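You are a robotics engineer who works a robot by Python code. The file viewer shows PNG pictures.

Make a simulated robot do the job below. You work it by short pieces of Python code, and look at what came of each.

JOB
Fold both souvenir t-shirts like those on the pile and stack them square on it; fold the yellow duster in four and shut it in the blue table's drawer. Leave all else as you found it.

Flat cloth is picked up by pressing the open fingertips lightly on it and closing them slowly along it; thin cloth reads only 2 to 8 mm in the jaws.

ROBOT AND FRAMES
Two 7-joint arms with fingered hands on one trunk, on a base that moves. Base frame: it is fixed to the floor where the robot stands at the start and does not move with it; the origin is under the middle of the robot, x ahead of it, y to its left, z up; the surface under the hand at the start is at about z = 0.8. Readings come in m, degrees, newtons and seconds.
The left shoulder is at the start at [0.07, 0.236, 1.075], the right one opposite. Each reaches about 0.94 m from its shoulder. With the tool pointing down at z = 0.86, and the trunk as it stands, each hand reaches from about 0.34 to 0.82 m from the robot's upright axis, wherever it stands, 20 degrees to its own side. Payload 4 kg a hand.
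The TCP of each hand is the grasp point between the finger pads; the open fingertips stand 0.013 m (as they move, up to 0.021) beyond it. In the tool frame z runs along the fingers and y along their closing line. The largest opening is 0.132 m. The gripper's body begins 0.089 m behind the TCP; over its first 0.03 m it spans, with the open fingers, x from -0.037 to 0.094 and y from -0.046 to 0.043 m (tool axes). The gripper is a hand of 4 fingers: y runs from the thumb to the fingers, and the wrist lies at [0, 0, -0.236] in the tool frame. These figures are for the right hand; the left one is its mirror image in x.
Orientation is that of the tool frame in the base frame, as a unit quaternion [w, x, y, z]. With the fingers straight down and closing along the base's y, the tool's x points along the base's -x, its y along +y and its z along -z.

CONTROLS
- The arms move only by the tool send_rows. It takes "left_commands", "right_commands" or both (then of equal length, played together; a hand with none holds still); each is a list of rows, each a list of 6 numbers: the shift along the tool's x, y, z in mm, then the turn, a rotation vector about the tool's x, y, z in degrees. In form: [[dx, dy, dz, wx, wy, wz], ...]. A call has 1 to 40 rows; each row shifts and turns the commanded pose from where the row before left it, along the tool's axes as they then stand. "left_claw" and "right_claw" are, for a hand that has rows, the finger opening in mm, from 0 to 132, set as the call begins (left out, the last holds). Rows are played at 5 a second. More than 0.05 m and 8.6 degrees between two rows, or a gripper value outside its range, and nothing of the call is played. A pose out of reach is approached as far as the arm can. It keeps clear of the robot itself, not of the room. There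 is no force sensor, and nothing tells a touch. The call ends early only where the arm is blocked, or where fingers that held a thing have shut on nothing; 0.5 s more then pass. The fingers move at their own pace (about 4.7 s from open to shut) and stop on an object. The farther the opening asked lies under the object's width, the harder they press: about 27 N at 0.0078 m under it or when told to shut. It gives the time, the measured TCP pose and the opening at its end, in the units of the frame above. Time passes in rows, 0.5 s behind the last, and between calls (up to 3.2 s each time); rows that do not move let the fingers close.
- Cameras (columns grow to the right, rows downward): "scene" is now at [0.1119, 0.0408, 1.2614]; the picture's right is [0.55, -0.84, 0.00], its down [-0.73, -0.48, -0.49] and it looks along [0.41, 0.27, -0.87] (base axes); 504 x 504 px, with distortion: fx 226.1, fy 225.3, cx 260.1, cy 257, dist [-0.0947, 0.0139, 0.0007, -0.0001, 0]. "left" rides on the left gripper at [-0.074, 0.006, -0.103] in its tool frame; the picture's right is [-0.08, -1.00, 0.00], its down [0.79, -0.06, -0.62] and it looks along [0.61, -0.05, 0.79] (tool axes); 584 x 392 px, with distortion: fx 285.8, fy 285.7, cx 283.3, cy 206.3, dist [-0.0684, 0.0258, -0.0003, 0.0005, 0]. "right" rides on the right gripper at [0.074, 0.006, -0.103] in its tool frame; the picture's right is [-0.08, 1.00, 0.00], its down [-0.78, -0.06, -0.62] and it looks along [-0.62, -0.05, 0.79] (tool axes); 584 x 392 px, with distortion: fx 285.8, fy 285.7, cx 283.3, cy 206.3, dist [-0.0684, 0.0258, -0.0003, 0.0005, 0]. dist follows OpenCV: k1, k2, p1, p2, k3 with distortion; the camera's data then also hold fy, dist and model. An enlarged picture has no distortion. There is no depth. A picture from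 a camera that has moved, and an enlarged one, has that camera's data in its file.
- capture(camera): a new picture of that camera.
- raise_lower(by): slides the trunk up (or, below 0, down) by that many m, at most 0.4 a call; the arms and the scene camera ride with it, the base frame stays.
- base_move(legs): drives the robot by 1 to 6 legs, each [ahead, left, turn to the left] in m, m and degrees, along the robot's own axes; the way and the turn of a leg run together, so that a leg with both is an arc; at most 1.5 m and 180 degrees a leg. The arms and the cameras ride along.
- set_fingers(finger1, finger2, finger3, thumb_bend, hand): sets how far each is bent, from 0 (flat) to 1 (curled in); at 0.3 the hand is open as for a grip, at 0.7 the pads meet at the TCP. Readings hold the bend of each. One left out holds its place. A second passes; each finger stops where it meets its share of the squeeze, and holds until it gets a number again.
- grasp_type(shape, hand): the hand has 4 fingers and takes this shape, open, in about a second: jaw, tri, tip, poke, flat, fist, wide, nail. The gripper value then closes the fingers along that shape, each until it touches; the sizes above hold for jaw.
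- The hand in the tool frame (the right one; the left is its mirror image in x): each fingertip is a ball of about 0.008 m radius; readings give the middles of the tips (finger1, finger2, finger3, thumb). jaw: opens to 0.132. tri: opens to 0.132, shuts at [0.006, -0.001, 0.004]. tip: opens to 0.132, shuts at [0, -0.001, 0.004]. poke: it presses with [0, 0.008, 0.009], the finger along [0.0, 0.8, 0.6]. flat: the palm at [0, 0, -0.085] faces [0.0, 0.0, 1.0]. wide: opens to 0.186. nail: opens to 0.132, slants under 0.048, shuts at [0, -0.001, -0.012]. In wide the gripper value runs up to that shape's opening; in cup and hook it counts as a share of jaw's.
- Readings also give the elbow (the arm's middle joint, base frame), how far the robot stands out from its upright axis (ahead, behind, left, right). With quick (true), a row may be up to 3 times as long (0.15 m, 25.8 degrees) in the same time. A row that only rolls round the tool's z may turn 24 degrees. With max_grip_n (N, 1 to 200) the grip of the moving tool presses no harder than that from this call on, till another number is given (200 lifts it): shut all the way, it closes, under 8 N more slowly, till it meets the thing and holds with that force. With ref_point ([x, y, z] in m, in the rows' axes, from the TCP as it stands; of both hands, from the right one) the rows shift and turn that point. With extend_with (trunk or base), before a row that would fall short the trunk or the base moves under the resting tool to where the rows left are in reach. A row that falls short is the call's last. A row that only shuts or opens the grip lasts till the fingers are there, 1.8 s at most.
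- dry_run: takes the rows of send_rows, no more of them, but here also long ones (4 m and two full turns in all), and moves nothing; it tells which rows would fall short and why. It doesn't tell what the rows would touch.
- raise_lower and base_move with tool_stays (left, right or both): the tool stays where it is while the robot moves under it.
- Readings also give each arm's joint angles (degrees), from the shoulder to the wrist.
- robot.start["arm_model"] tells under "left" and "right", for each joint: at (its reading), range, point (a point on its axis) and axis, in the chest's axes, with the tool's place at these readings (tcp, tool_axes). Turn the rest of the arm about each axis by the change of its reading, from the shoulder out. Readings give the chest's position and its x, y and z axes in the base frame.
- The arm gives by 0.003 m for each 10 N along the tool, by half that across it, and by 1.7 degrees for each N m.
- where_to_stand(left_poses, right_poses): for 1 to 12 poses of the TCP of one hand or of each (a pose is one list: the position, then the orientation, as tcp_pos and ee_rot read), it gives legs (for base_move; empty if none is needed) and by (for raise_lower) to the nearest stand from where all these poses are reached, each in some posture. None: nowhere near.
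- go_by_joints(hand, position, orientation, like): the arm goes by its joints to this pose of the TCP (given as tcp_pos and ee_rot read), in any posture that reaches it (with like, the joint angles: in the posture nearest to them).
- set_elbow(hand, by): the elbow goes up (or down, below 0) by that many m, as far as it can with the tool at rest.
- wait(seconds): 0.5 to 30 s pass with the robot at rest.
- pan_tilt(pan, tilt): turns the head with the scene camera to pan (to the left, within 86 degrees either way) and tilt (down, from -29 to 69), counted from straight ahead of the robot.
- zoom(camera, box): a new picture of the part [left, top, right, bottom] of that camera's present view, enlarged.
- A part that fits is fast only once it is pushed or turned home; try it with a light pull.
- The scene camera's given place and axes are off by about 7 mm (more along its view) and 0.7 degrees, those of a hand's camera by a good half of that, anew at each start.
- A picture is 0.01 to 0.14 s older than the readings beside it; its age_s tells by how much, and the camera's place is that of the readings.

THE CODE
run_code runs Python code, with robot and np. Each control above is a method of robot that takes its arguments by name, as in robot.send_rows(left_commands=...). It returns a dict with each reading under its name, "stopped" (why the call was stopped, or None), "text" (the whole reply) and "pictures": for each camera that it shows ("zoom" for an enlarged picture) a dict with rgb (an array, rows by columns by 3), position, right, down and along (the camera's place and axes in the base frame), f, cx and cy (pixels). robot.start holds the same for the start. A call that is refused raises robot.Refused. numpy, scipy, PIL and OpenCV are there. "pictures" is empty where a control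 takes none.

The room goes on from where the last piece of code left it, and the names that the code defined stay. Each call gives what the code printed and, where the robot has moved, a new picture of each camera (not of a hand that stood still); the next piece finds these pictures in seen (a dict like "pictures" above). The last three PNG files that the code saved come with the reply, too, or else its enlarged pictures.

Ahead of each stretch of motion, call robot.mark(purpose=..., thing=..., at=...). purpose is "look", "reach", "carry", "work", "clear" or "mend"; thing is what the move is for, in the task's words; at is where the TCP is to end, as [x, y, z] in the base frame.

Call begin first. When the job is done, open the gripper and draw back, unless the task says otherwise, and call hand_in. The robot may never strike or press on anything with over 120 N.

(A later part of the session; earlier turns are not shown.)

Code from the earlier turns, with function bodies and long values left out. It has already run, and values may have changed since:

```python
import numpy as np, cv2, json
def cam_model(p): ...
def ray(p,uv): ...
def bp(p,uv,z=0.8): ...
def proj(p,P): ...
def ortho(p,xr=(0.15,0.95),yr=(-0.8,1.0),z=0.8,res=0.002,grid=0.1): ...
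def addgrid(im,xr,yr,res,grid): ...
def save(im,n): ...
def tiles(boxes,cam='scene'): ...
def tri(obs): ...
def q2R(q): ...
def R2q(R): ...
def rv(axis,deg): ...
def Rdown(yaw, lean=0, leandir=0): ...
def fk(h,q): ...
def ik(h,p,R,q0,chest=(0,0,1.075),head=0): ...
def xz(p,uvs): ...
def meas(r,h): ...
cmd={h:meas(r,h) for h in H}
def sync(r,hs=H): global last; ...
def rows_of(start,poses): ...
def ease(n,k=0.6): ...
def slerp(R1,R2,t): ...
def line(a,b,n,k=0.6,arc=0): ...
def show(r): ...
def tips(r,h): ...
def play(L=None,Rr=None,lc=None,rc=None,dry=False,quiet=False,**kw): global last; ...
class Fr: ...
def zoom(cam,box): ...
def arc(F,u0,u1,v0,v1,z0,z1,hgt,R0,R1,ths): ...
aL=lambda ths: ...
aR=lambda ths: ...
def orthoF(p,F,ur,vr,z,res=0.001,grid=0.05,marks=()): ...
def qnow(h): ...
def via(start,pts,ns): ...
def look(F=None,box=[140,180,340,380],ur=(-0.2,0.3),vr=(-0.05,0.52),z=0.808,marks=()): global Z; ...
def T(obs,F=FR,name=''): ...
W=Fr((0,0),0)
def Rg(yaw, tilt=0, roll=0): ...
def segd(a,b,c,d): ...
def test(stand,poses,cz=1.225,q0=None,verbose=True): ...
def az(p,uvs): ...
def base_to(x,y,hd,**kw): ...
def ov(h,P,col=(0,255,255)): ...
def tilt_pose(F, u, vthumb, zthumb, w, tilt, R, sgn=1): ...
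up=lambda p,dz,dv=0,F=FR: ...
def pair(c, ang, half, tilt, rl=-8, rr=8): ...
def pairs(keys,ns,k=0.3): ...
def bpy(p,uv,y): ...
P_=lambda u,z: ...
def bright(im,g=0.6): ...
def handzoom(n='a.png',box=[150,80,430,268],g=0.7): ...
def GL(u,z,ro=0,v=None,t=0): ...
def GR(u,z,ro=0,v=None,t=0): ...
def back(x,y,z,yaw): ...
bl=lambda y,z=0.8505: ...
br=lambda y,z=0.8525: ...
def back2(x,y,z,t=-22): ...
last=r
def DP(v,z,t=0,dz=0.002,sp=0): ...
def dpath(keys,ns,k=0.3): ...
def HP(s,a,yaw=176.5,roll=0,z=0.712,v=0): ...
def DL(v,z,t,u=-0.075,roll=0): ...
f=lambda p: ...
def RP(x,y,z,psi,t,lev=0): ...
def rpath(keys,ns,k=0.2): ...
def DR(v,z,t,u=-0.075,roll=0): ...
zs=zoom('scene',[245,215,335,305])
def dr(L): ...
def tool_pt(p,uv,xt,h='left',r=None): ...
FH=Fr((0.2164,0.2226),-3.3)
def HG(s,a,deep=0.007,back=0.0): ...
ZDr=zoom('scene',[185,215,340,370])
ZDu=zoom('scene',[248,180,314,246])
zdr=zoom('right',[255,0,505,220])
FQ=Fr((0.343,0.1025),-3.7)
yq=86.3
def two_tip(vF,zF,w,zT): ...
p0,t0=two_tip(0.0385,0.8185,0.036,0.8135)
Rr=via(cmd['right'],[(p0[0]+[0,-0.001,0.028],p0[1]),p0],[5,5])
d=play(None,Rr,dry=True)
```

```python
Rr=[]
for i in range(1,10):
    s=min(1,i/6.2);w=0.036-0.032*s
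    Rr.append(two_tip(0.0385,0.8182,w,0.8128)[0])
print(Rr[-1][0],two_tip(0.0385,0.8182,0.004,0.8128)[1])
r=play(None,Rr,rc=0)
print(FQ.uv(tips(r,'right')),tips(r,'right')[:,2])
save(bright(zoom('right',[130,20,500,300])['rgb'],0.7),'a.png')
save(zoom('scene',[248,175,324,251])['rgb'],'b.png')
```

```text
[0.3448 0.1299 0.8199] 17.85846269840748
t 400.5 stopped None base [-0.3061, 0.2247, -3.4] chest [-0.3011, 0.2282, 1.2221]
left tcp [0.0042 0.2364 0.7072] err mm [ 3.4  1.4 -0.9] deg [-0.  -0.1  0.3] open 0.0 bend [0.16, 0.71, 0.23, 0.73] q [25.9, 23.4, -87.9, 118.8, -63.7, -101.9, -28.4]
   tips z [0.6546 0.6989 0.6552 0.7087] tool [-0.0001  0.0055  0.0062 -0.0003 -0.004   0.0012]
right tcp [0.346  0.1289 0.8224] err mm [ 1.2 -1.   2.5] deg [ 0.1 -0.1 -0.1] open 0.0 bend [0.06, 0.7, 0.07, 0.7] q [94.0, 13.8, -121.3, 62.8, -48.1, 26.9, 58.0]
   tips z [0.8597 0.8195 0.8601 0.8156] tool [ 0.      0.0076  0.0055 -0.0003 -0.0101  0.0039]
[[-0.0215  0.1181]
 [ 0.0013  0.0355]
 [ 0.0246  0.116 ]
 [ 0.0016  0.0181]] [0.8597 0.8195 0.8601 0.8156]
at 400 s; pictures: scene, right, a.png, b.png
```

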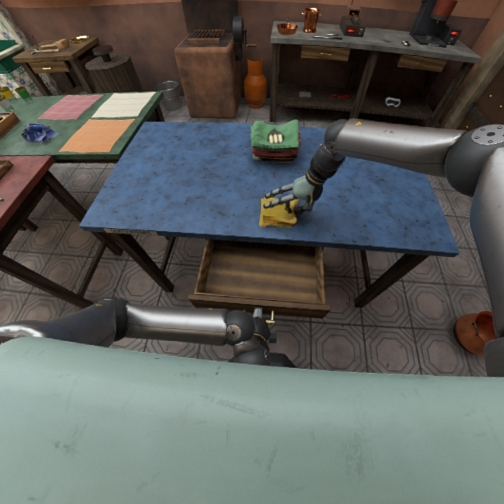

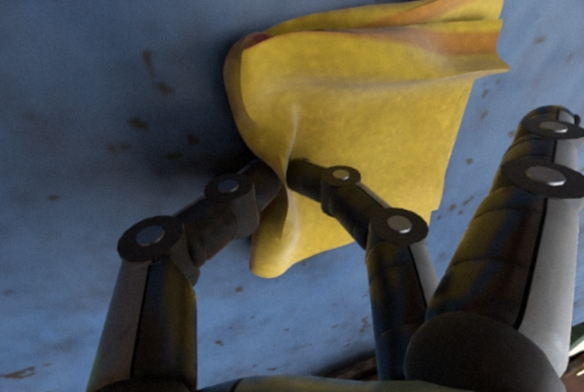

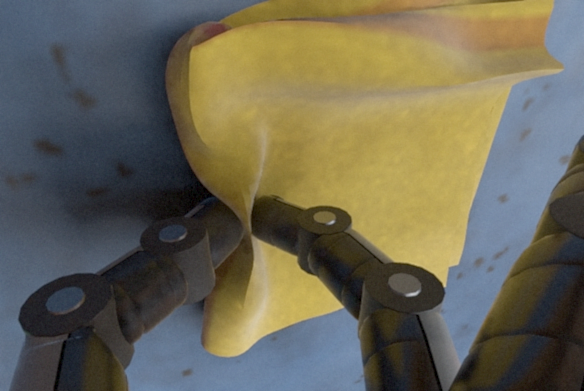

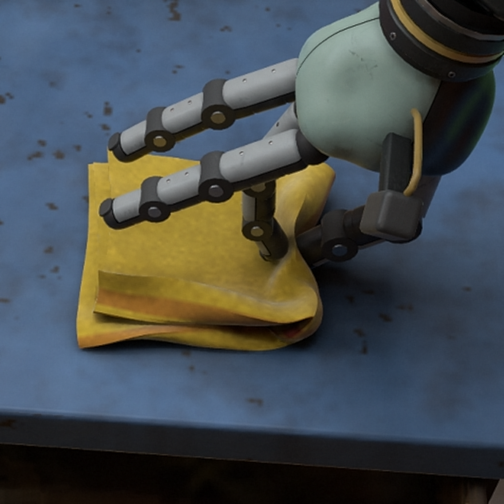

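```python
def DR(v,z,t,u=-0.07,roll=0): return (FH.w(u,v,z),Rg(86.7,t,roll))
robot.mark(purpose='carry',thing="the folded yellow duster into the drawer",at=[float(x) for x in DR(-0.045,0.711,20)[0]])
u1=(np.array([0.345,0.150,0.868]),Rg(yq,12,0));u2=(np.array([0.335,0.205,0.945]),Rg(yq,3,0))
Rr=via(cmd['right'],[u1,u2],[5,6])
rest=via(u2,[DR(0.115,0.93,0),DR(0.115,0.825,0),DR(0.06,0.785,3),DR(0.0,0.748,10),DR(-0.045,0.713,20)],[8,5,5,5,5])
d=play(None,Rr+rest,dry=True)
r=play(None,Rr)
save(bright(zoom('right',[100,0,500,330])['rgb'],0.7),'a.png')
save(zoom('scene',[225,150,325,250])['rgb'],'b.png')
```

```text
every row is in reach
right fingertips at the last pose, as now bent (base frame): [[0.126, 0.271, 0.754], [0.145, 0.189, 0.71], [0.172, 0.268, 0.753], [0.144, 0.173, 0.706]]
t 403.9 stopped None base [-0.3061, 0.2247, -3.4] chest [-0.3006, 0.2288, 1.2231]
left tcp [0.0042 0.2365 0.7072] err mm [ 3.4  1.5 -0.9] deg [-0.  -0.1  0.3] open 0.0 bend [0.16, 0.71, 0.23, 0.73] q [26.0, 23.3, -88.1, 118.7, -63.7, -101.9, -28.1]
   tips z [0.6546 0.6989 0.6552 0.7087] tool [-0.0001  0.0055  0.0062 -0.0003 -0.004   0.0012]
right tcp [0.3356 0.2036 0.9452] err mm [ 0.6 -1.4  0.2] deg [-0.1 -0.  -0.1] open 0.0 bend [0.26, 0.7, 0.27, 0.7] q [107.7, -5.5, -123.5, 55.8, -66.7, 35.2, 64.2]
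   tips z [0.9449 0.9401 0.9451 0.9408] tool [ 0.      0.0076  0.0055 -0.0003 -0.0101  0.0039]
at 404 s; pictures: scene, right, a.png, b.png
```

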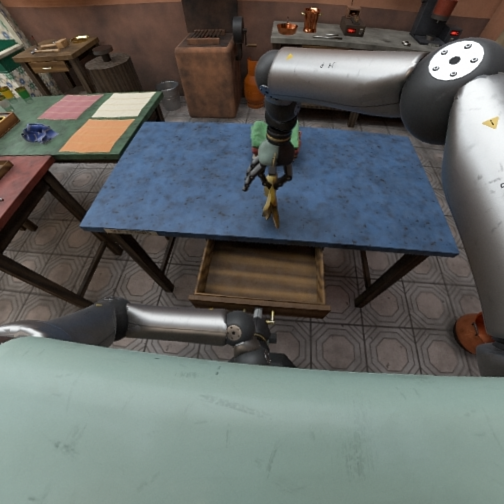

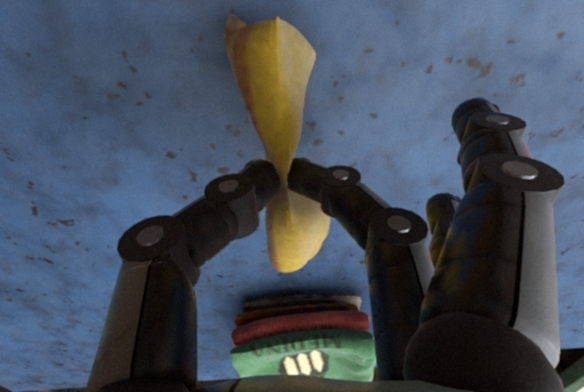

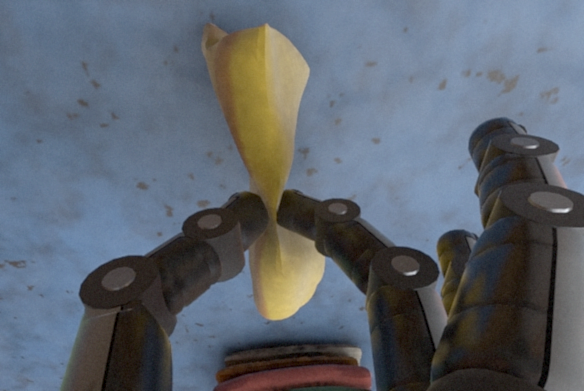

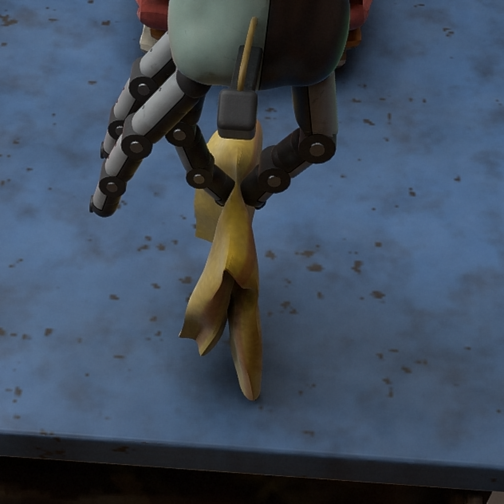

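```python
zz=zoom('scene',[225,150,325,250]);zr_=zoom('right',[100,0,500,330])
T([(zz,(252,400)),(zr_,(211,23))],W,'lowest corner')
T([(zz,(225,270)),(zr_,(267,25))],W,'near top corner')
Rr=via(cmd['right'],[DR(0.085,0.95,0,u=-0.03),DR(0.115,0.895,0,u=-0.068),DR(0.115,0.838,0)],[8,5,5])
d=play(None,Rr,dry=True)
if 'every row is in reach' in d['text']:
    r=play(None,Rr)
    save(bright(zoom('scene',[180,200,330,350])['rgb'],0.75),'b.png')
```

```text
lowest corner uv [0.2714 0.1851] z 0.8101 res [0.0029 0.0029]
near top corner uv [0.2688 0.2115] z 0.9364 res [0.0004 0.0004]
every row is in reach
right fingertips at the last pose, as now bent (base frame): [[0.135, 0.42, 0.835], [0.154, 0.348, 0.833], [0.181, 0.417, 0.835], [0.153, 0.331, 0.835]]
t 410.4 stopped None base [-0.3061, 0.2247, -3.4] chest [-0.301, 0.2295, 1.2221]
left tcp [0.004  0.2365 0.7072] err mm [ 3.2  1.5 -0.9] deg [-0.2 -0.1  0.3] open 0.0 bend [0.16, 0.71, 0.23, 0.73] q [25.8, 23.3, -87.9, 118.8, -63.6, -101.9, -28.5]
   tips z [0.6545 0.6989 0.6553 0.7087] tool [-0.0001  0.0055  0.0062 -0.0003 -0.004   0.0012]
right tcp [0.152  0.3407 0.8386] err mm [-1.1 -0.7  0.6] deg [-0.  -0.1 -0.1] open 0.0 bend [0.26, 0.7, 0.27, 0.7] q [99.9, -14.8, -115.3, 80.7, -63.8, 13.5, 96.4]
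   tips z [0.8344 0.8331 0.8347 0.8347] tool [ 0.      0.0076  0.0055 -0.0003 -0.0101  0.0039]
at 411 s; pictures: scene, right, b.png
```

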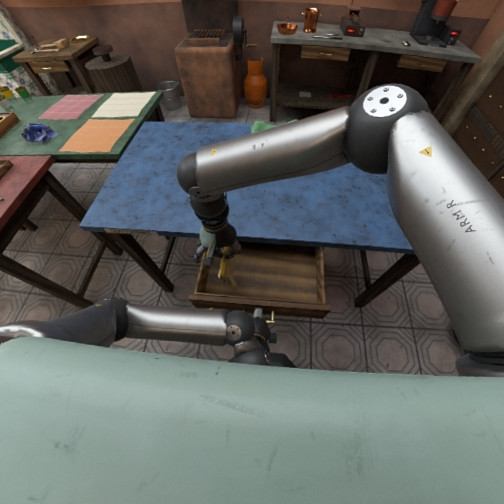

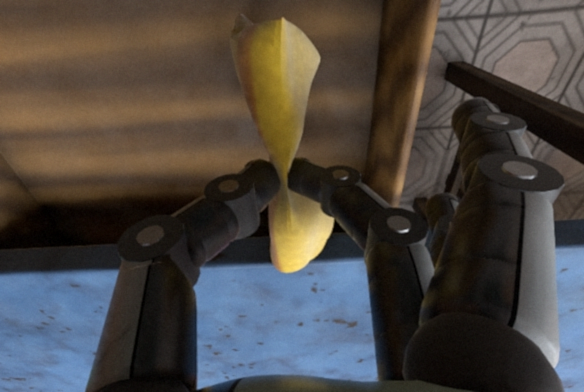

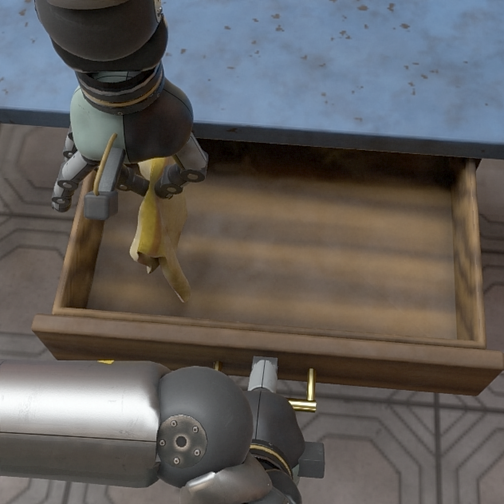

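```python
D_R=seen['right']
for zf_ in (0.67,0.68,0.69): print(zf_,FH.uv(bp(D_R,[(386,2),(372,120),(2,158),(28,196)],zf_)).round(4).tolist())
Rr=via(cmd['right'],[DR(0.07,0.812,10),DR(0.02,0.776,14),DR(-0.028,0.739,18),DR(-0.06,0.714,20)],[5,5,5,5])
d=play(None,Rr,dry=True)
if 'every row is in reach' in d['text']:
    r=play(None,Rr)
    save(bright(zoom('scene',[200,215,320,335])['rgb'],0.75),'b.png')
    save(bright(robot.capture(camera='right')['pictures']['right']['rgb'],0.7),'a.png')
```

```text
0.67 [[-0.1297, 0.2002], [-0.0318, 0.1987], [-0.024, -0.2042], [0.0282, -0.2084]]
0.68 [[-0.1302, 0.1972], [-0.0359, 0.1958], [-0.0284, -0.1923], [0.0219, -0.1963]]
0.69 [[-0.1308, 0.1942], [-0.0401, 0.1929], [-0.0328, -0.1805], [0.0155, -0.1843]]
every row is in reach
right fingertips at the last pose, as now bent (base frame): [[0.125, 0.242, 0.737], [0.144, 0.175, 0.711], [0.171, 0.239, 0.737], [0.143, 0.158, 0.707]]
t 416.7 stopped None base [-0.3061, 0.2247, -3.4] chest [-0.3014, 0.2281, 1.222]
left tcp [0.0038 0.2364 0.7074] err mm [ 3.   1.4 -0.7] deg [-0.  -0.1  0.3] open 0.0 bend [0.16, 0.71, 0.23, 0.73] q [25.7, 23.4, -87.8, 118.9, -63.6, -101.9, -28.6]
   tips z [0.6548 0.6991 0.6554 0.7089] tool [-0.0001  0.0055  0.0062 -0.0003 -0.004   0.0012]
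right tcp [0.1439 0.1658 0.7145] err mm [ 0.8 -0.9  0.5] deg [-0.2  0.2 -0. ] open 0.0 bend [0.26, 0.7, 0.27, 0.7] q [84.6, 25.9, -123.6, 101.1, -36.3, -5.0, 70.1]
   tips z [0.7369 0.7101 0.7371 0.7074] tool [ 0.0002  0.0064  0.007  -0.0003 -0.0101  0.0039]
at 417 s; pictures: scene, right, b.png, a.png
```

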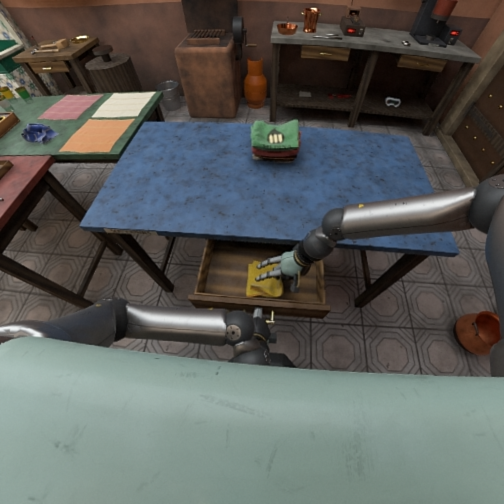

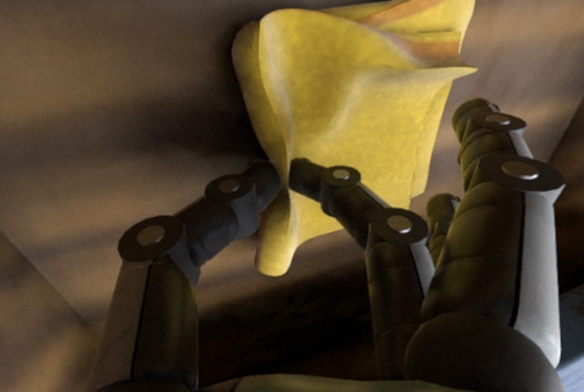

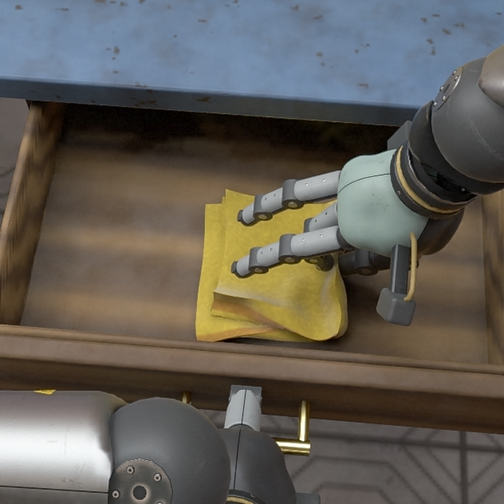

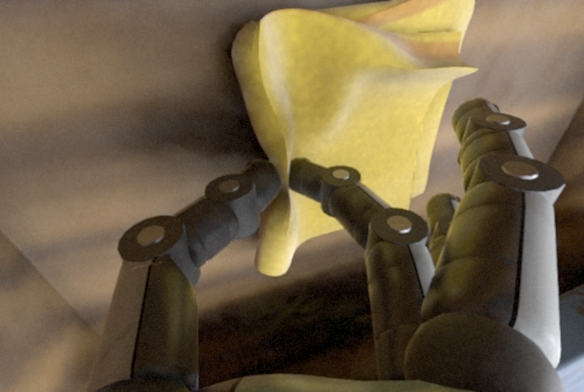

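```python
robot.mark(purpose='clear',thing='the folded yellow duster',at=[float(x) for x in DR(-0.075,0.76,6)[0]])
Rr=via(cmd['right'],[DR(-0.064,0.713,14),DR(-0.072,0.722,8),DR(-0.075,0.765,6)],[4,4,4])
r=play(None,Rr,rc=56)
E_S=zoom('scene',[215,225,315,325]);E_R=zoom('right',[200,0,520,260])
save(bright(E_S['rgb'],0.75),'b.png');save(bright(E_R['rgb'],0.8),'a.png')
```

```text
t 419.6 stopped None base [-0.3061, 0.2247, -3.4] chest [-0.3012, 0.2285, 1.2229]
left tcp [0.0038 0.2364 0.7074] err mm [ 3.   1.4 -0.7] deg [-0.  -0.1  0.3] open 0.0 bend [0.16, 0.71, 0.23, 0.73] q [26.0, 23.4, -88.1, 118.7, -63.7, -101.8, -28.2]
   tips z [0.6548 0.6991 0.6554 0.7089] tool [-0.0001  0.0055  0.0062 -0.0003 -0.004   0.0012]
right tcp [0.1426 0.151  0.7659] err mm [ 0.4 -0.8  0.9] deg [-0.1  0.1 -0. ] open 0.0563 bend [0.01, 0.53, 0.02, 0.53] q [93.0, 18.5, -121.6, 104.4, -53.7, -4.0, 83.3]
   tips z [0.788  0.7639 0.7865 0.7583] tool [-0.0002  0.036   0.0057 -0.0007 -0.0374  0.0038]
at 420 s; pictures: scene, right, b.png, a.png
```

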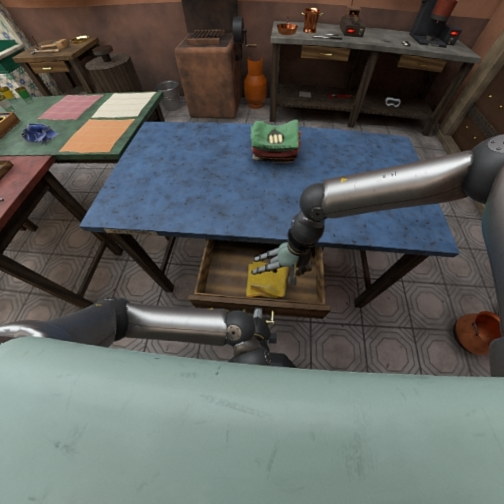

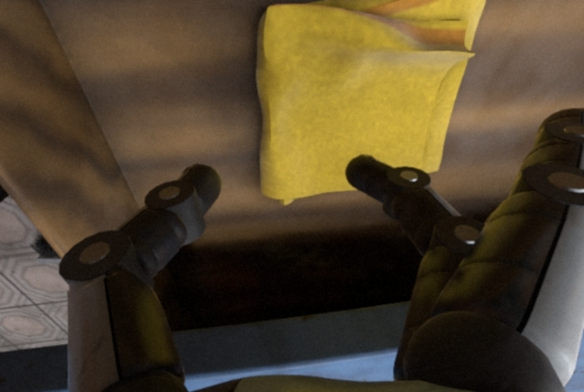

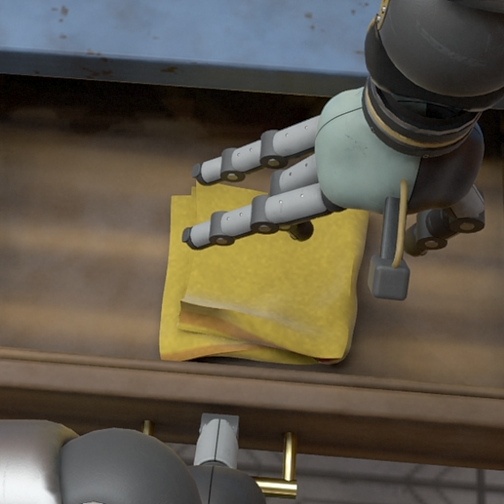

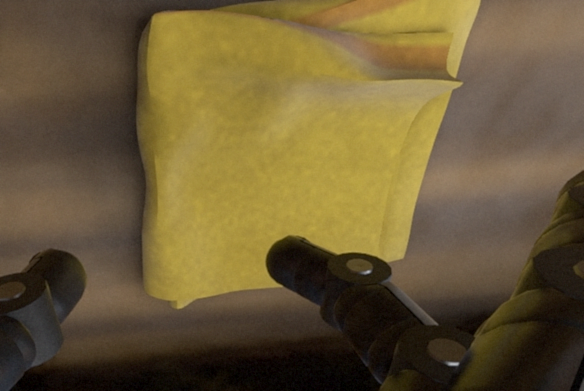

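```python
T([(E_S,(180,329)),(E_R,(450,32))],FH,'top half lower crease end')
T([(E_S,(182,301)),(E_R,(463,83))],FH,'top half top crease end')
T([(E_S,(171,196)),(E_R,(405,258))],FH,'bottom far-left')
T([(E_S,(345,358)),(E_R,(154,14))],FH,'near right top')
print('scene z .688',FH.uv(bp(E_S,[(161,359),(171,196),(191,184),(345,360),(368,215)],0.69)).round(4).tolist())
print('right z .695',FH.uv(bp(E_R,[(381,255),(400,140),(145,295),(140,140),(178,308)],0.695)).round(4).tolist())
save(np.hstack([orthoF(E_S,FH,(-0.18,0.03),(-0.11,0.11),0.692,0.0004,0.02),orthoF(seen['right'],FH,(-0.18,0.03),(-0.11,0.11),0.692,0.0004,0.02)]),'a.png')
```

```text
top half lower crease end uv [-0.1235  0.0363] z 0.6982 res [0.0006 0.0006]
top half top crease end uv [-0.1094  0.0358] z 0.7139 res [0.0008 0.0008]
bottom far-left uv [-0.0181  0.054 ] z 0.6875 res [0.0003 0.0003]
near right top uv [-0.138  -0.0733] z 0.7071 res [0.0013 0.0013]
scene z .688 [[-0.1432, 0.0472], [-0.0197, 0.0538], [-0.0086, 0.0403], [-0.1337, -0.0759], [-0.0233, -0.089]]
right z .695 [[-0.0267, 0.0347], [-0.0845, 0.0296], [-0.02, -0.0891], [-0.0964, -0.0816], [-0.0088, -0.0727]]
at 420 s; pictures: a.png
```

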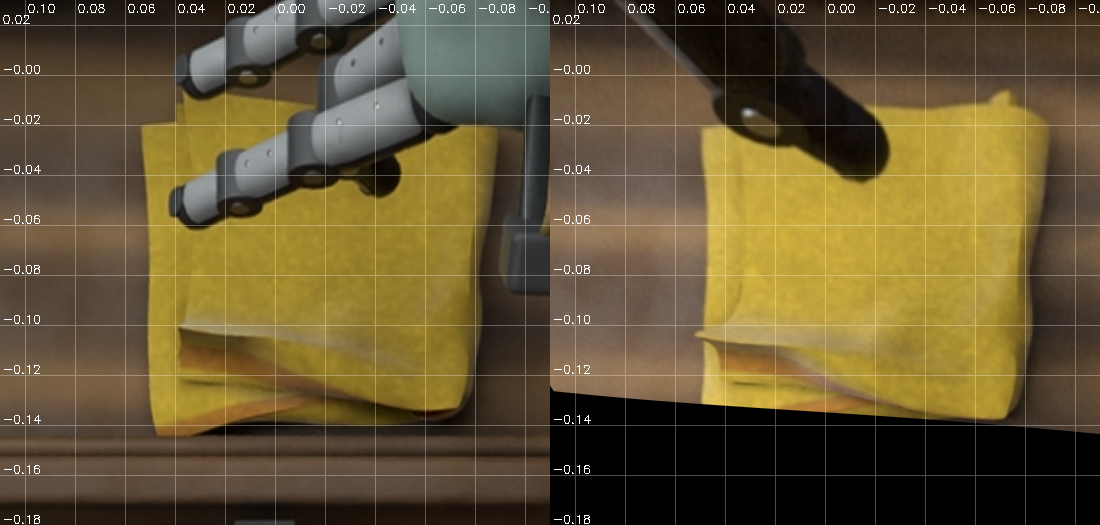

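```python
r1=(FH.w(-0.07,-0.10,0.86),Rg(88,6,0));r2=(np.array([0.14,-0.06,0.95]),Rg(100,4,0))
Rr=via(cmd['right'],[r1,r2],[6,9])
s0=cmd['left']
L=[s0]*6+via(s0,[HG(0.13,47,deep=0.012),HG(0.015,38,deep=0.013)],[9,12])
Rr=Rr+[r2]*(len(L)-len(Rr))
d=play(L,Rr,dry=True)
if 'every row is in reach' in d['text']:
    robot.mark(purpose='work',thing="blue table's drawer",at=[float(x) for x in HG(-0.005,38,deep=0.013)[0]])
    r=play(L,Rr)
    zh5=zoom('left',[200,40,584,330]);save(bright(zh5['rgb'],0.7),'a.png')
    save(bright(zoom('scene',[190,195,350,355])['rgb'],0.75),'b.png')
```

```text
every row is in reach
left fingertips at the last pose, as now bent (base frame): [[0.16, 0.249, 0.64], [0.213, 0.223, 0.701], [0.163, 0.203, 0.643], [0.216, 0.223, 0.712]]
right fingertips at the last pose, as now bent (base frame): [[0.1, 0.036, 0.97], [0.134, -0.025, 0.948], [0.145, 0.042, 0.969], [0.147, -0.098, 0.944]]
t 425.4 stopped None base [-0.3062, 0.2247, -3.4] chest [-0.3021, 0.2265, 1.2223]
left tcp [0.2081 0.2223 0.7074] err mm [-3.6 -0.6 -0.7] deg [0.3 0.3 0.1] open 0.0008 bend [0.16, 0.69, 0.25, 0.73] q [70.7, 7.5, -126.0, 98.1, -52.0, -75.9, -2.5]
   tips z [0.6393 0.6972 0.6441 0.7105] tool [ 0.0004  0.0085  0.0057  0.0003 -0.003  -0.0012]
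right tcp [ 0.14   -0.0613  0.9508] err mm [ 0.  -1.3  0.8] deg [-0.1 -0.2 -0. ] open 0.0563 bend [0.01, 0.53, 0.02, 0.53] q [122.3, 51.2, -124.2, 118.7, -70.4, 15.5, 50.7]
   tips z [0.9693 0.9476 0.9681 0.9445] tool [-0.0002  0.036   0.0057 -0.0007 -0.0374  0.0038]
at 425 s; pictures: scene, right, left, a.png, b.png
```

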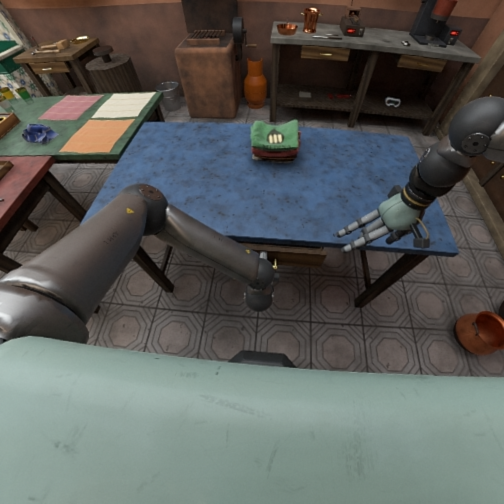

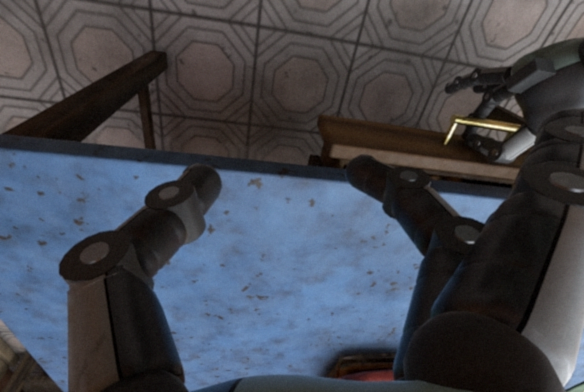

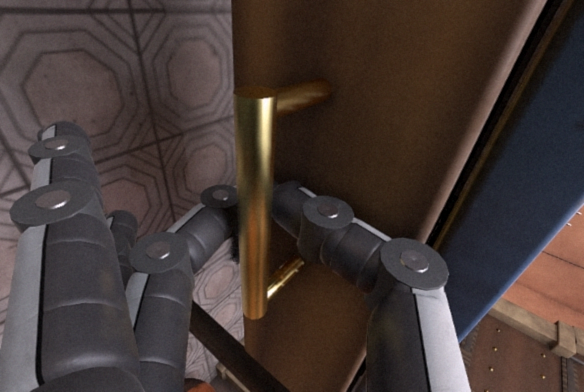

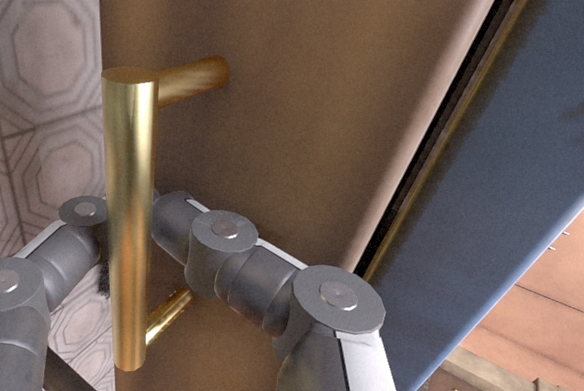

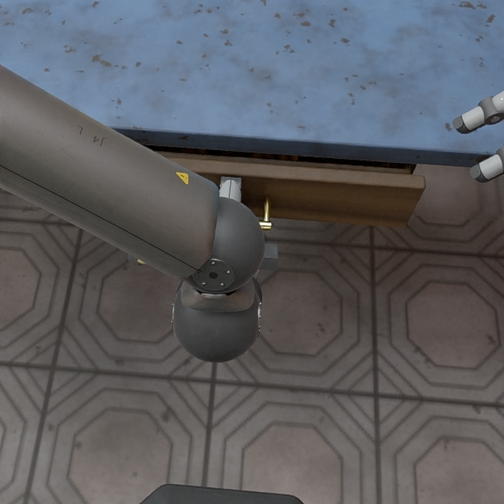

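```python
def barpos(z_,pl,pr):
    P,R=meas(last,'left');c,v=ray(z_,[pl,pr]);c=R.T@(c-P);v=v@R
    z=0.1003/(v[1,0]/v[1,2]-v[0,0]/v[0,2]);b=c+(v[0]/v[0,2]+v[1]/v[1,2])*z/2
    print('bar in tool',b.round(4),'FH',FH.uv(P+R@b).round(4),'z',(P+R@b)[2].round(4));return b
b=barpos(zh5,(130,75),(129,365))
Zs=zoom('scene',[245,215,335,305]);save(np.hstack([bright(zs['rgb'],0.7),bright(Zs['rgb'],0.7)]),'b.png')
```

```text
bar in tool [-0.0033  0.0107 -0.0298] FH [[-0.0383  0.0025]] z 0.7175
at 425 s; pictures: b.png
```

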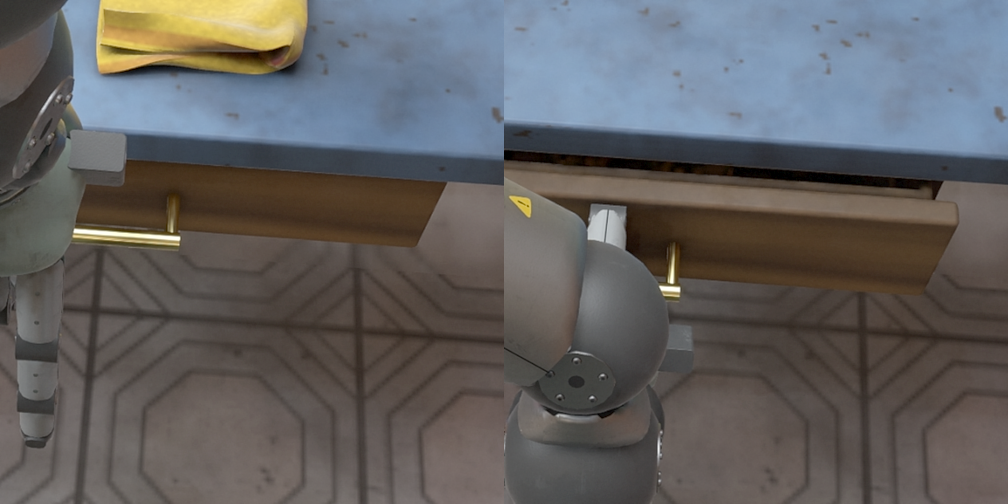

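```python
def HT(u,z,a): return (FH.w(u,0,z),Rg(176.6,-(90-a),0))
print(FH.uv(cmd['left'][0]),cmd['left'][0])
for a_,z_ in ((25,0.693),(27,0.692),(29,0.690)):
    L=via(cmd['left'],[HT(-0.009,z_,a_),HT(0.030,z_,a_)],[4,7])
    print(a_,dr(L+via(L[-1],[HT(0.034,z_,a_),HT(0.015,0.70,a_+3),HT(-0.03,0.735,35)],[1,3,5])))
```

```text
[[-0.0048 -0.    ]] [0.2117 0.2229 0.7081]
25 every row is in reach
27 every row is in reach
29 every row is in reach
at 425 s; pictures: scene
```

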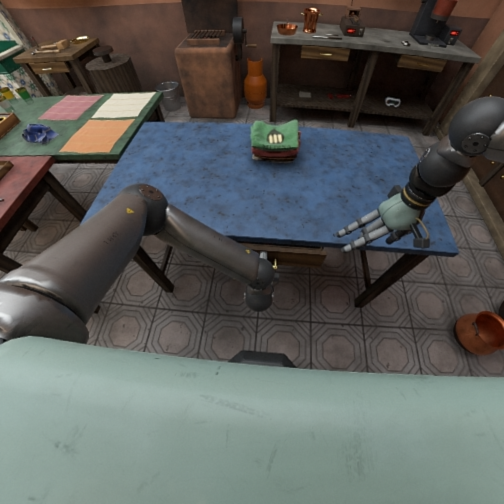

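```python
L=via(cmd['left'],[HT(-0.010,0.694,25),HT(0.029,0.694,25)],[4,7])
r=play(L,None)
zh6=zoom('left',[200,40,584,330]);save(bright(zh6['rgb'],0.7),'a.png')
Zs=zoom('scene',[245,215,335,305]);save(np.hstack([bright(zs['rgb'],0.7),bright(Zs['rgb'],0.7)]),'b.png')
```

```text
t 428.1 stopped None base [-0.3062, 0.2247, -3.4] chest [-0.3024, 0.2264, 1.2223]
left tcp [0.2415 0.2201 0.6936] err mm [-3.9 -0.8 -0.4] deg [ 0.2  0.1 -0.2] open 0.0115 bend [0.22, 0.72, 0.16, 0.67] q [70.6, -2.2, -140.3, 87.2, -42.2, -82.3, 2.4]
   tips z [0.6193 0.6891 0.6148 0.6997] tool [ 0.0004  0.0041  0.0019 -0.0004 -0.0051 -0.0036]
right tcp [ 0.1399 -0.0613  0.9508] err mm [-0.1 -1.3  0.8] deg [-0.1 -0.2 -0. ] open 0.0563 bend [0.01, 0.53, 0.02, 0.53] q [122.3, 51.2, -124.2, 118.7, -70.4, 15.5, 50.7]
   tips z [0.9693 0.9476 0.9681 0.9445] tool [-0.0002  0.036   0.0057 -0.0007 -0.0374  0.0038]
at 428 s; pictures: scene, left, a.png, b.png
```

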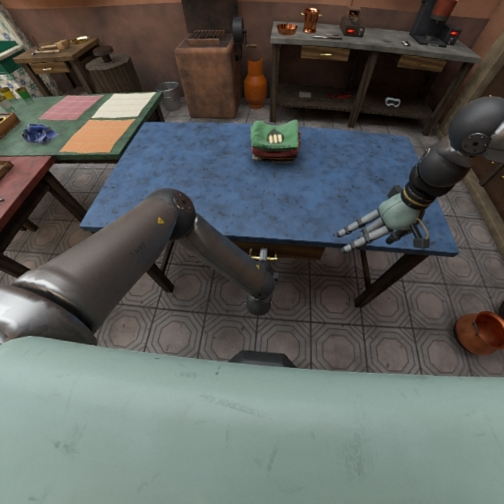

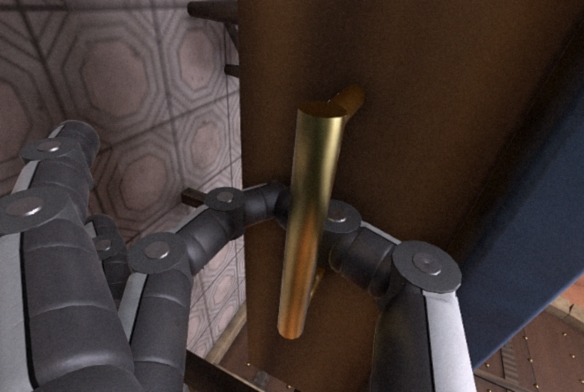

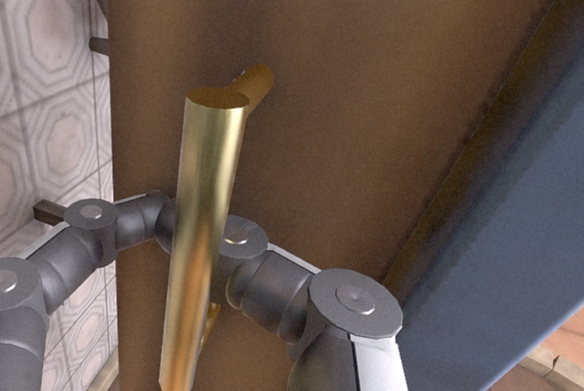

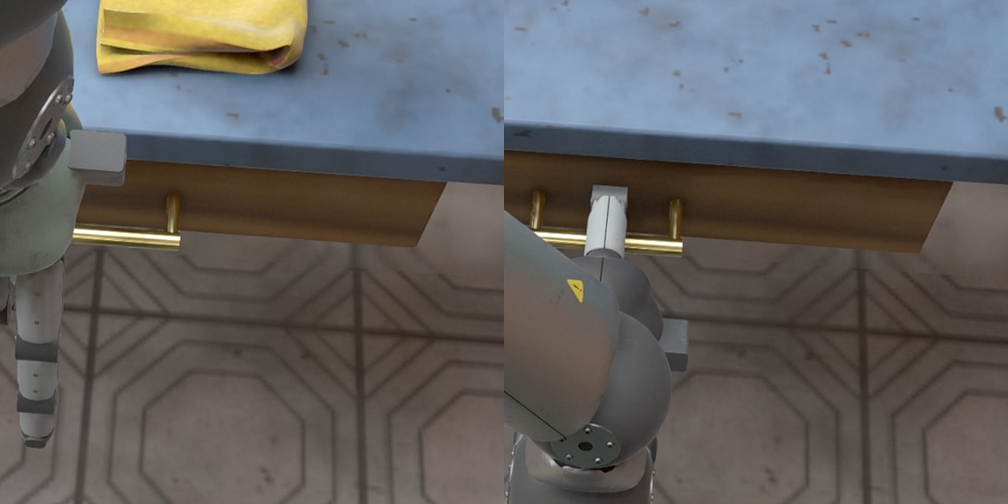

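```python
r=play(line(cmd['left'],HT(0.036,0.694,25),3),None)
Zs=zoom('scene',[245,215,335,305]);save(np.hstack([bright(zs['rgb'],0.7),bright(Zs['rgb'],0.7)]),'b.png')
for p in (zs,Zs):
    g=p['rgb'].astype(float)
    col=g[215:275,150:172].mean((1,2));i=col.argmax()
    print('bar row',215+i,FH.uv(bp(p,[(160,215+i)],0.7161)).round(4))
```

```text
t 429.1 stopped None base [-0.3062, 0.2247, -3.4] chest [-0.3039, 0.2268, 1.2224]
left tcp [0.2461 0.2197 0.6951] err mm [-6.2 -0.8  1.1] deg [ 0.2 -0.  -0.3] open 0.0064 bend [0.27, 0.72, 0.18, 0.69] q [71.1, -2.5, -140.8, 86.7, -41.8, -81.4, 2.4]
   tips z [0.6241 0.6879 0.6186 0.699 ] tool [-0.0006  0.0062  0.0038 -0.0004 -0.0033 -0.0022]
right tcp [ 0.1394 -0.0611  0.951 ] err mm [-0.6 -1.1  1. ] deg [-0.1 -0.2 -0. ] open 0.0563 bend [0.01, 0.53, 0.02, 0.53] q [122.2, 51.2, -124.2, 118.6, -70.3, 15.5, 50.6]
   tips z [0.9695 0.9478 0.9683 0.9447] tool [-0.0002  0.036   0.0057 -0.0007 -0.0374  0.0038]
bar row 237 [[ 0.001  -0.0342]]
bar row 236 [[ 0.0008 -0.0347]]
at 429 s; pictures: scene, left, b.png
```

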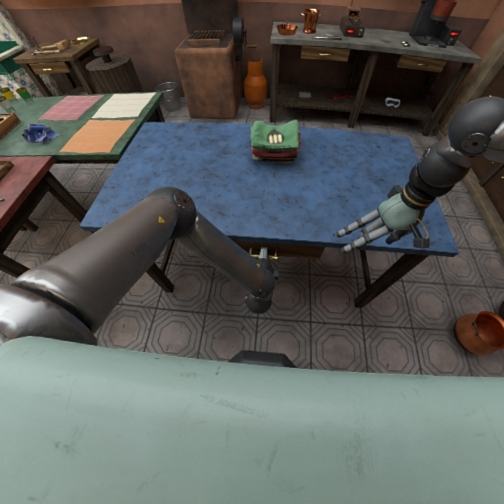

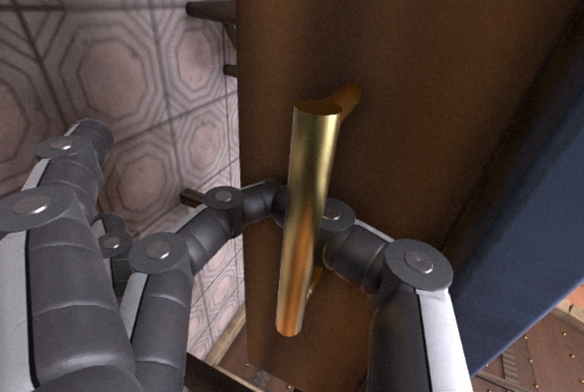

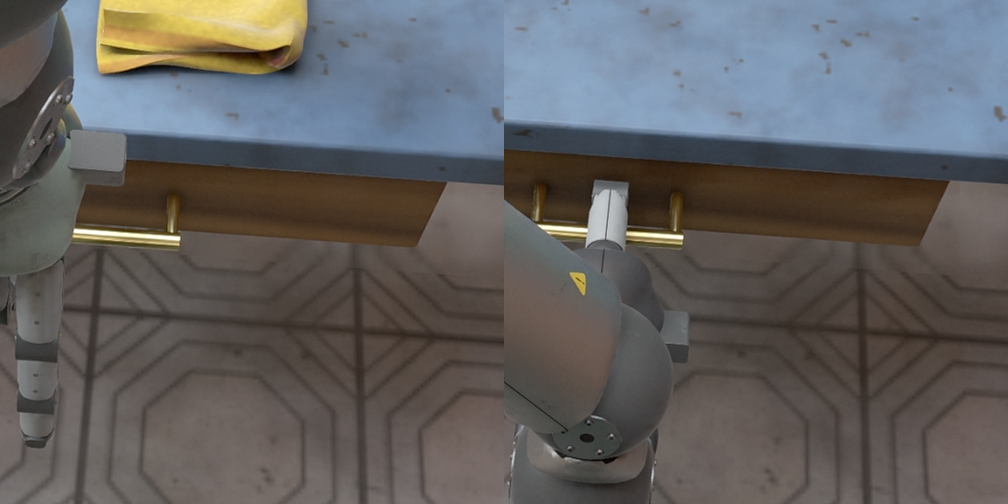

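```python
rest=(np.array([0.11,0.40,0.90]),Rg(172,-12,-4))
robot.mark(purpose='clear',thing="blue table's drawer",at=[float(x) for x in rest[0]])
a1=HG(0,26,deep=0.023);a2=HG(0,27,deep=0.018);a3=HG(0,31,deep=-0.025)
a4=(np.array([0.15,0.27,0.775]),Rg(175,-42,0))
L1=via(cmd['left'],[a1,a2],[3,4])
L2=via(a2,[a3,a4,rest],[4,5,9])
t=dr(L1+L2);print(t)
if 'every row' in t:
    r=play(L1,None,lc=34)
    if r['left_opening']>0.026:
        r=play(L2,None,lc=60)
        Zs=zoom('scene',[245,215,335,305]);save(np.hstack([bright(zs['rgb'],0.7),bright(Zs['rgb'],0.7)]),'b.png')
        ZP=zoom('scene',[240,108,310,178]);save(ZP['rgb'],'a.png')
```

```text
left hand would fall short: row 23, 24, 25 (row 23: the arm would meet the robot's body; short by 0.007 m and 1.0 degrees; another posture of the arm reaches the last pose; with extend_with the robot looks for
at 429 s; pictures: scene
```

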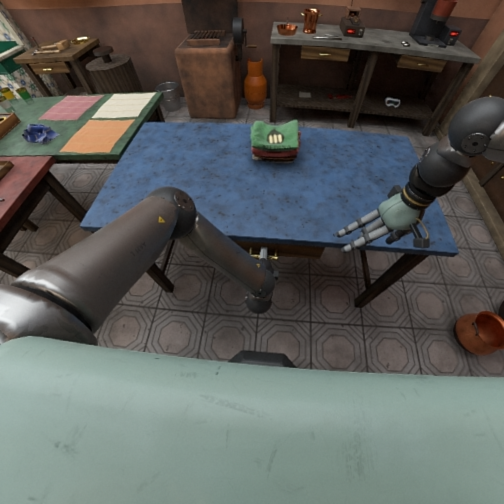

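```python
ok=None
for rest in [(np.array([0.14,0.40,0.87]),Rg(172,-12,-6)),(np.array([0.14,0.36,0.86]),Rg(172,-18,-8)),(np.array([0.13,0.33,0.84]),Rg(174,-22,-6)),(np.array([0.13,0.28,0.82]),Rg(175,-28,0))]:
    L2=via(a2,[a3,a4,rest],[4,5,8]);t=dr(L1+L2);print(rest[0],t[:120])
    if 'every row' in t: ok=rest;break
if ok is not None:
    robot.mark(purpose='clear',thing="blue table's drawer",at=[float(x) for x in ok[0]])
    r=play(L1,None,lc=34)
    if r['left_opening']>0.026:
        r=play(L2,None,lc=60)
        Zs=zoom('scene',[245,215,335,305]);save(np.hstack([bright(zs['rgb'],0.7),bright(Zs['rgb'],0.7)]),'b.png')
        ZP=zoom('scene',[240,108,310,178]);save(ZP['rgb'],'a.png')
```

```text
[0.14 0.4  0.87] left hand would fall short: row 22, 23, 24 (row 22: the arm would meet the robot's body; short by 0.01 m and 2.0 degrees
[0.14 0.36 0.86] left hand would fall short: row 23, 24 (row 23: the arm would meet the robot's body; short by 0.013 m and 3.0 degrees; a
[0.13 0.33 0.84] every row is in reach
t 431.0 stopped None base [-0.3062, 0.2247, -3.4] chest [-0.3026, 0.2266, 1.2223]
left tcp [0.2285 0.2209 0.7065] err mm [-3.9 -0.7 -1.4] deg [ 0.2  0.2 -0.1] open 0.0353 bend [0.01, 0.6, 0.03, 0.59] q [70.6, 1.5, -135.2, 92.0, -45.6, -83.9, 0.7]
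   tips z [0.6211 0.6818 0.6221 0.7296] tool [-0.0002  0.0252  0.0049  0.     -0.0278  0.0036]
right tcp [ 0.1397 -0.0616  0.9511] err mm [-0.3 -1.6  1.1] deg [ 0.  -0.1 -0. ] open 0.0563 bend [0.01, 0.53, 0.02, 0.53] q [122.3, 51.3, -124.2, 118.6, -70.4, 15.7, 50.5]
   tips z [0.9698 0.9479 0.9686 0.9447] tool [-0.0002  0.036   0.0057 -0.0007 -0.0374  0.0038]
t 435.7 stopped None base [-0.3062, 0.2247, -3.4] chest [-0.303, 0.2268, 1.2223]
left tcp [0.1295 0.3294 0.8405] err mm [-0.5 -0.6  0.5] deg [ 0.3 -0.2  0.2] open 0.0599 bend [0.01, 0.52, 0.01, 0.51] q [-11.8, -9.0, -6.7, 135.7, -20.2, -103.2, -161.9]
   tips z [0.8118 0.8211 0.8149 0.8514] tool [-0.0001  0.0367  0.006   0.0001 -0.04    0.0045]
right tcp [ 0.1401 -0.061   0.9506] err mm [ 0.1 -1.   0.6] deg [ 0.  -0.1 -0. ] open 0.0563 bend [0.01, 0.53, 0.02, 0.53] q [122.2, 51.2, -124.2, 118.4, -70.3, 15.7, 50.5]
   tips z [0.9693 0.9474 0.9681 0.9442] tool [-0.0002  0.036   0.0057 -0.0007 -0.0374  0.0038]
at 436 s; pictures: scene, left, b.png, a.png
```

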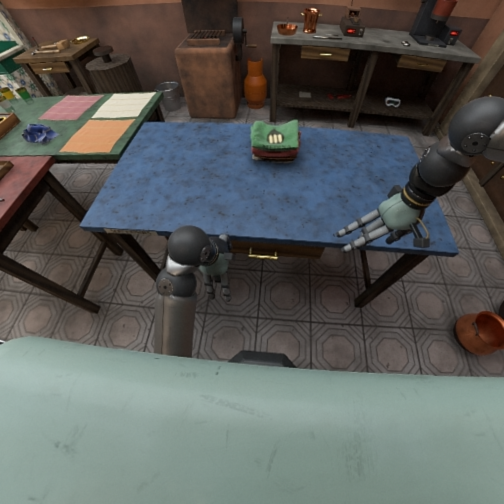

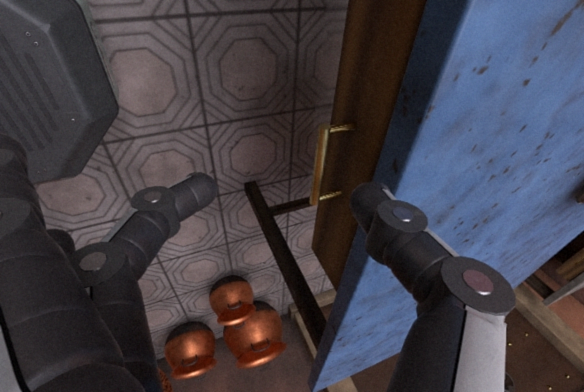

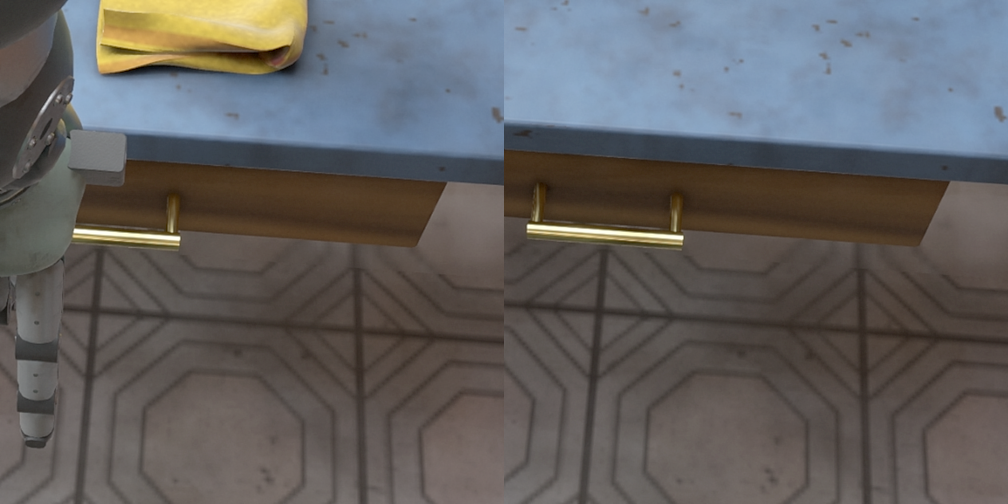

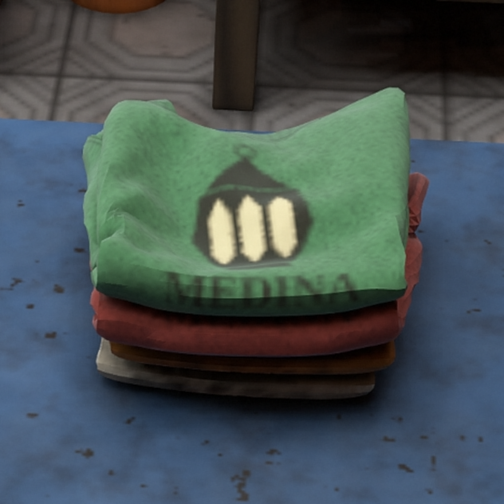

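Request:
hand_in()

```text
Handed in.
```

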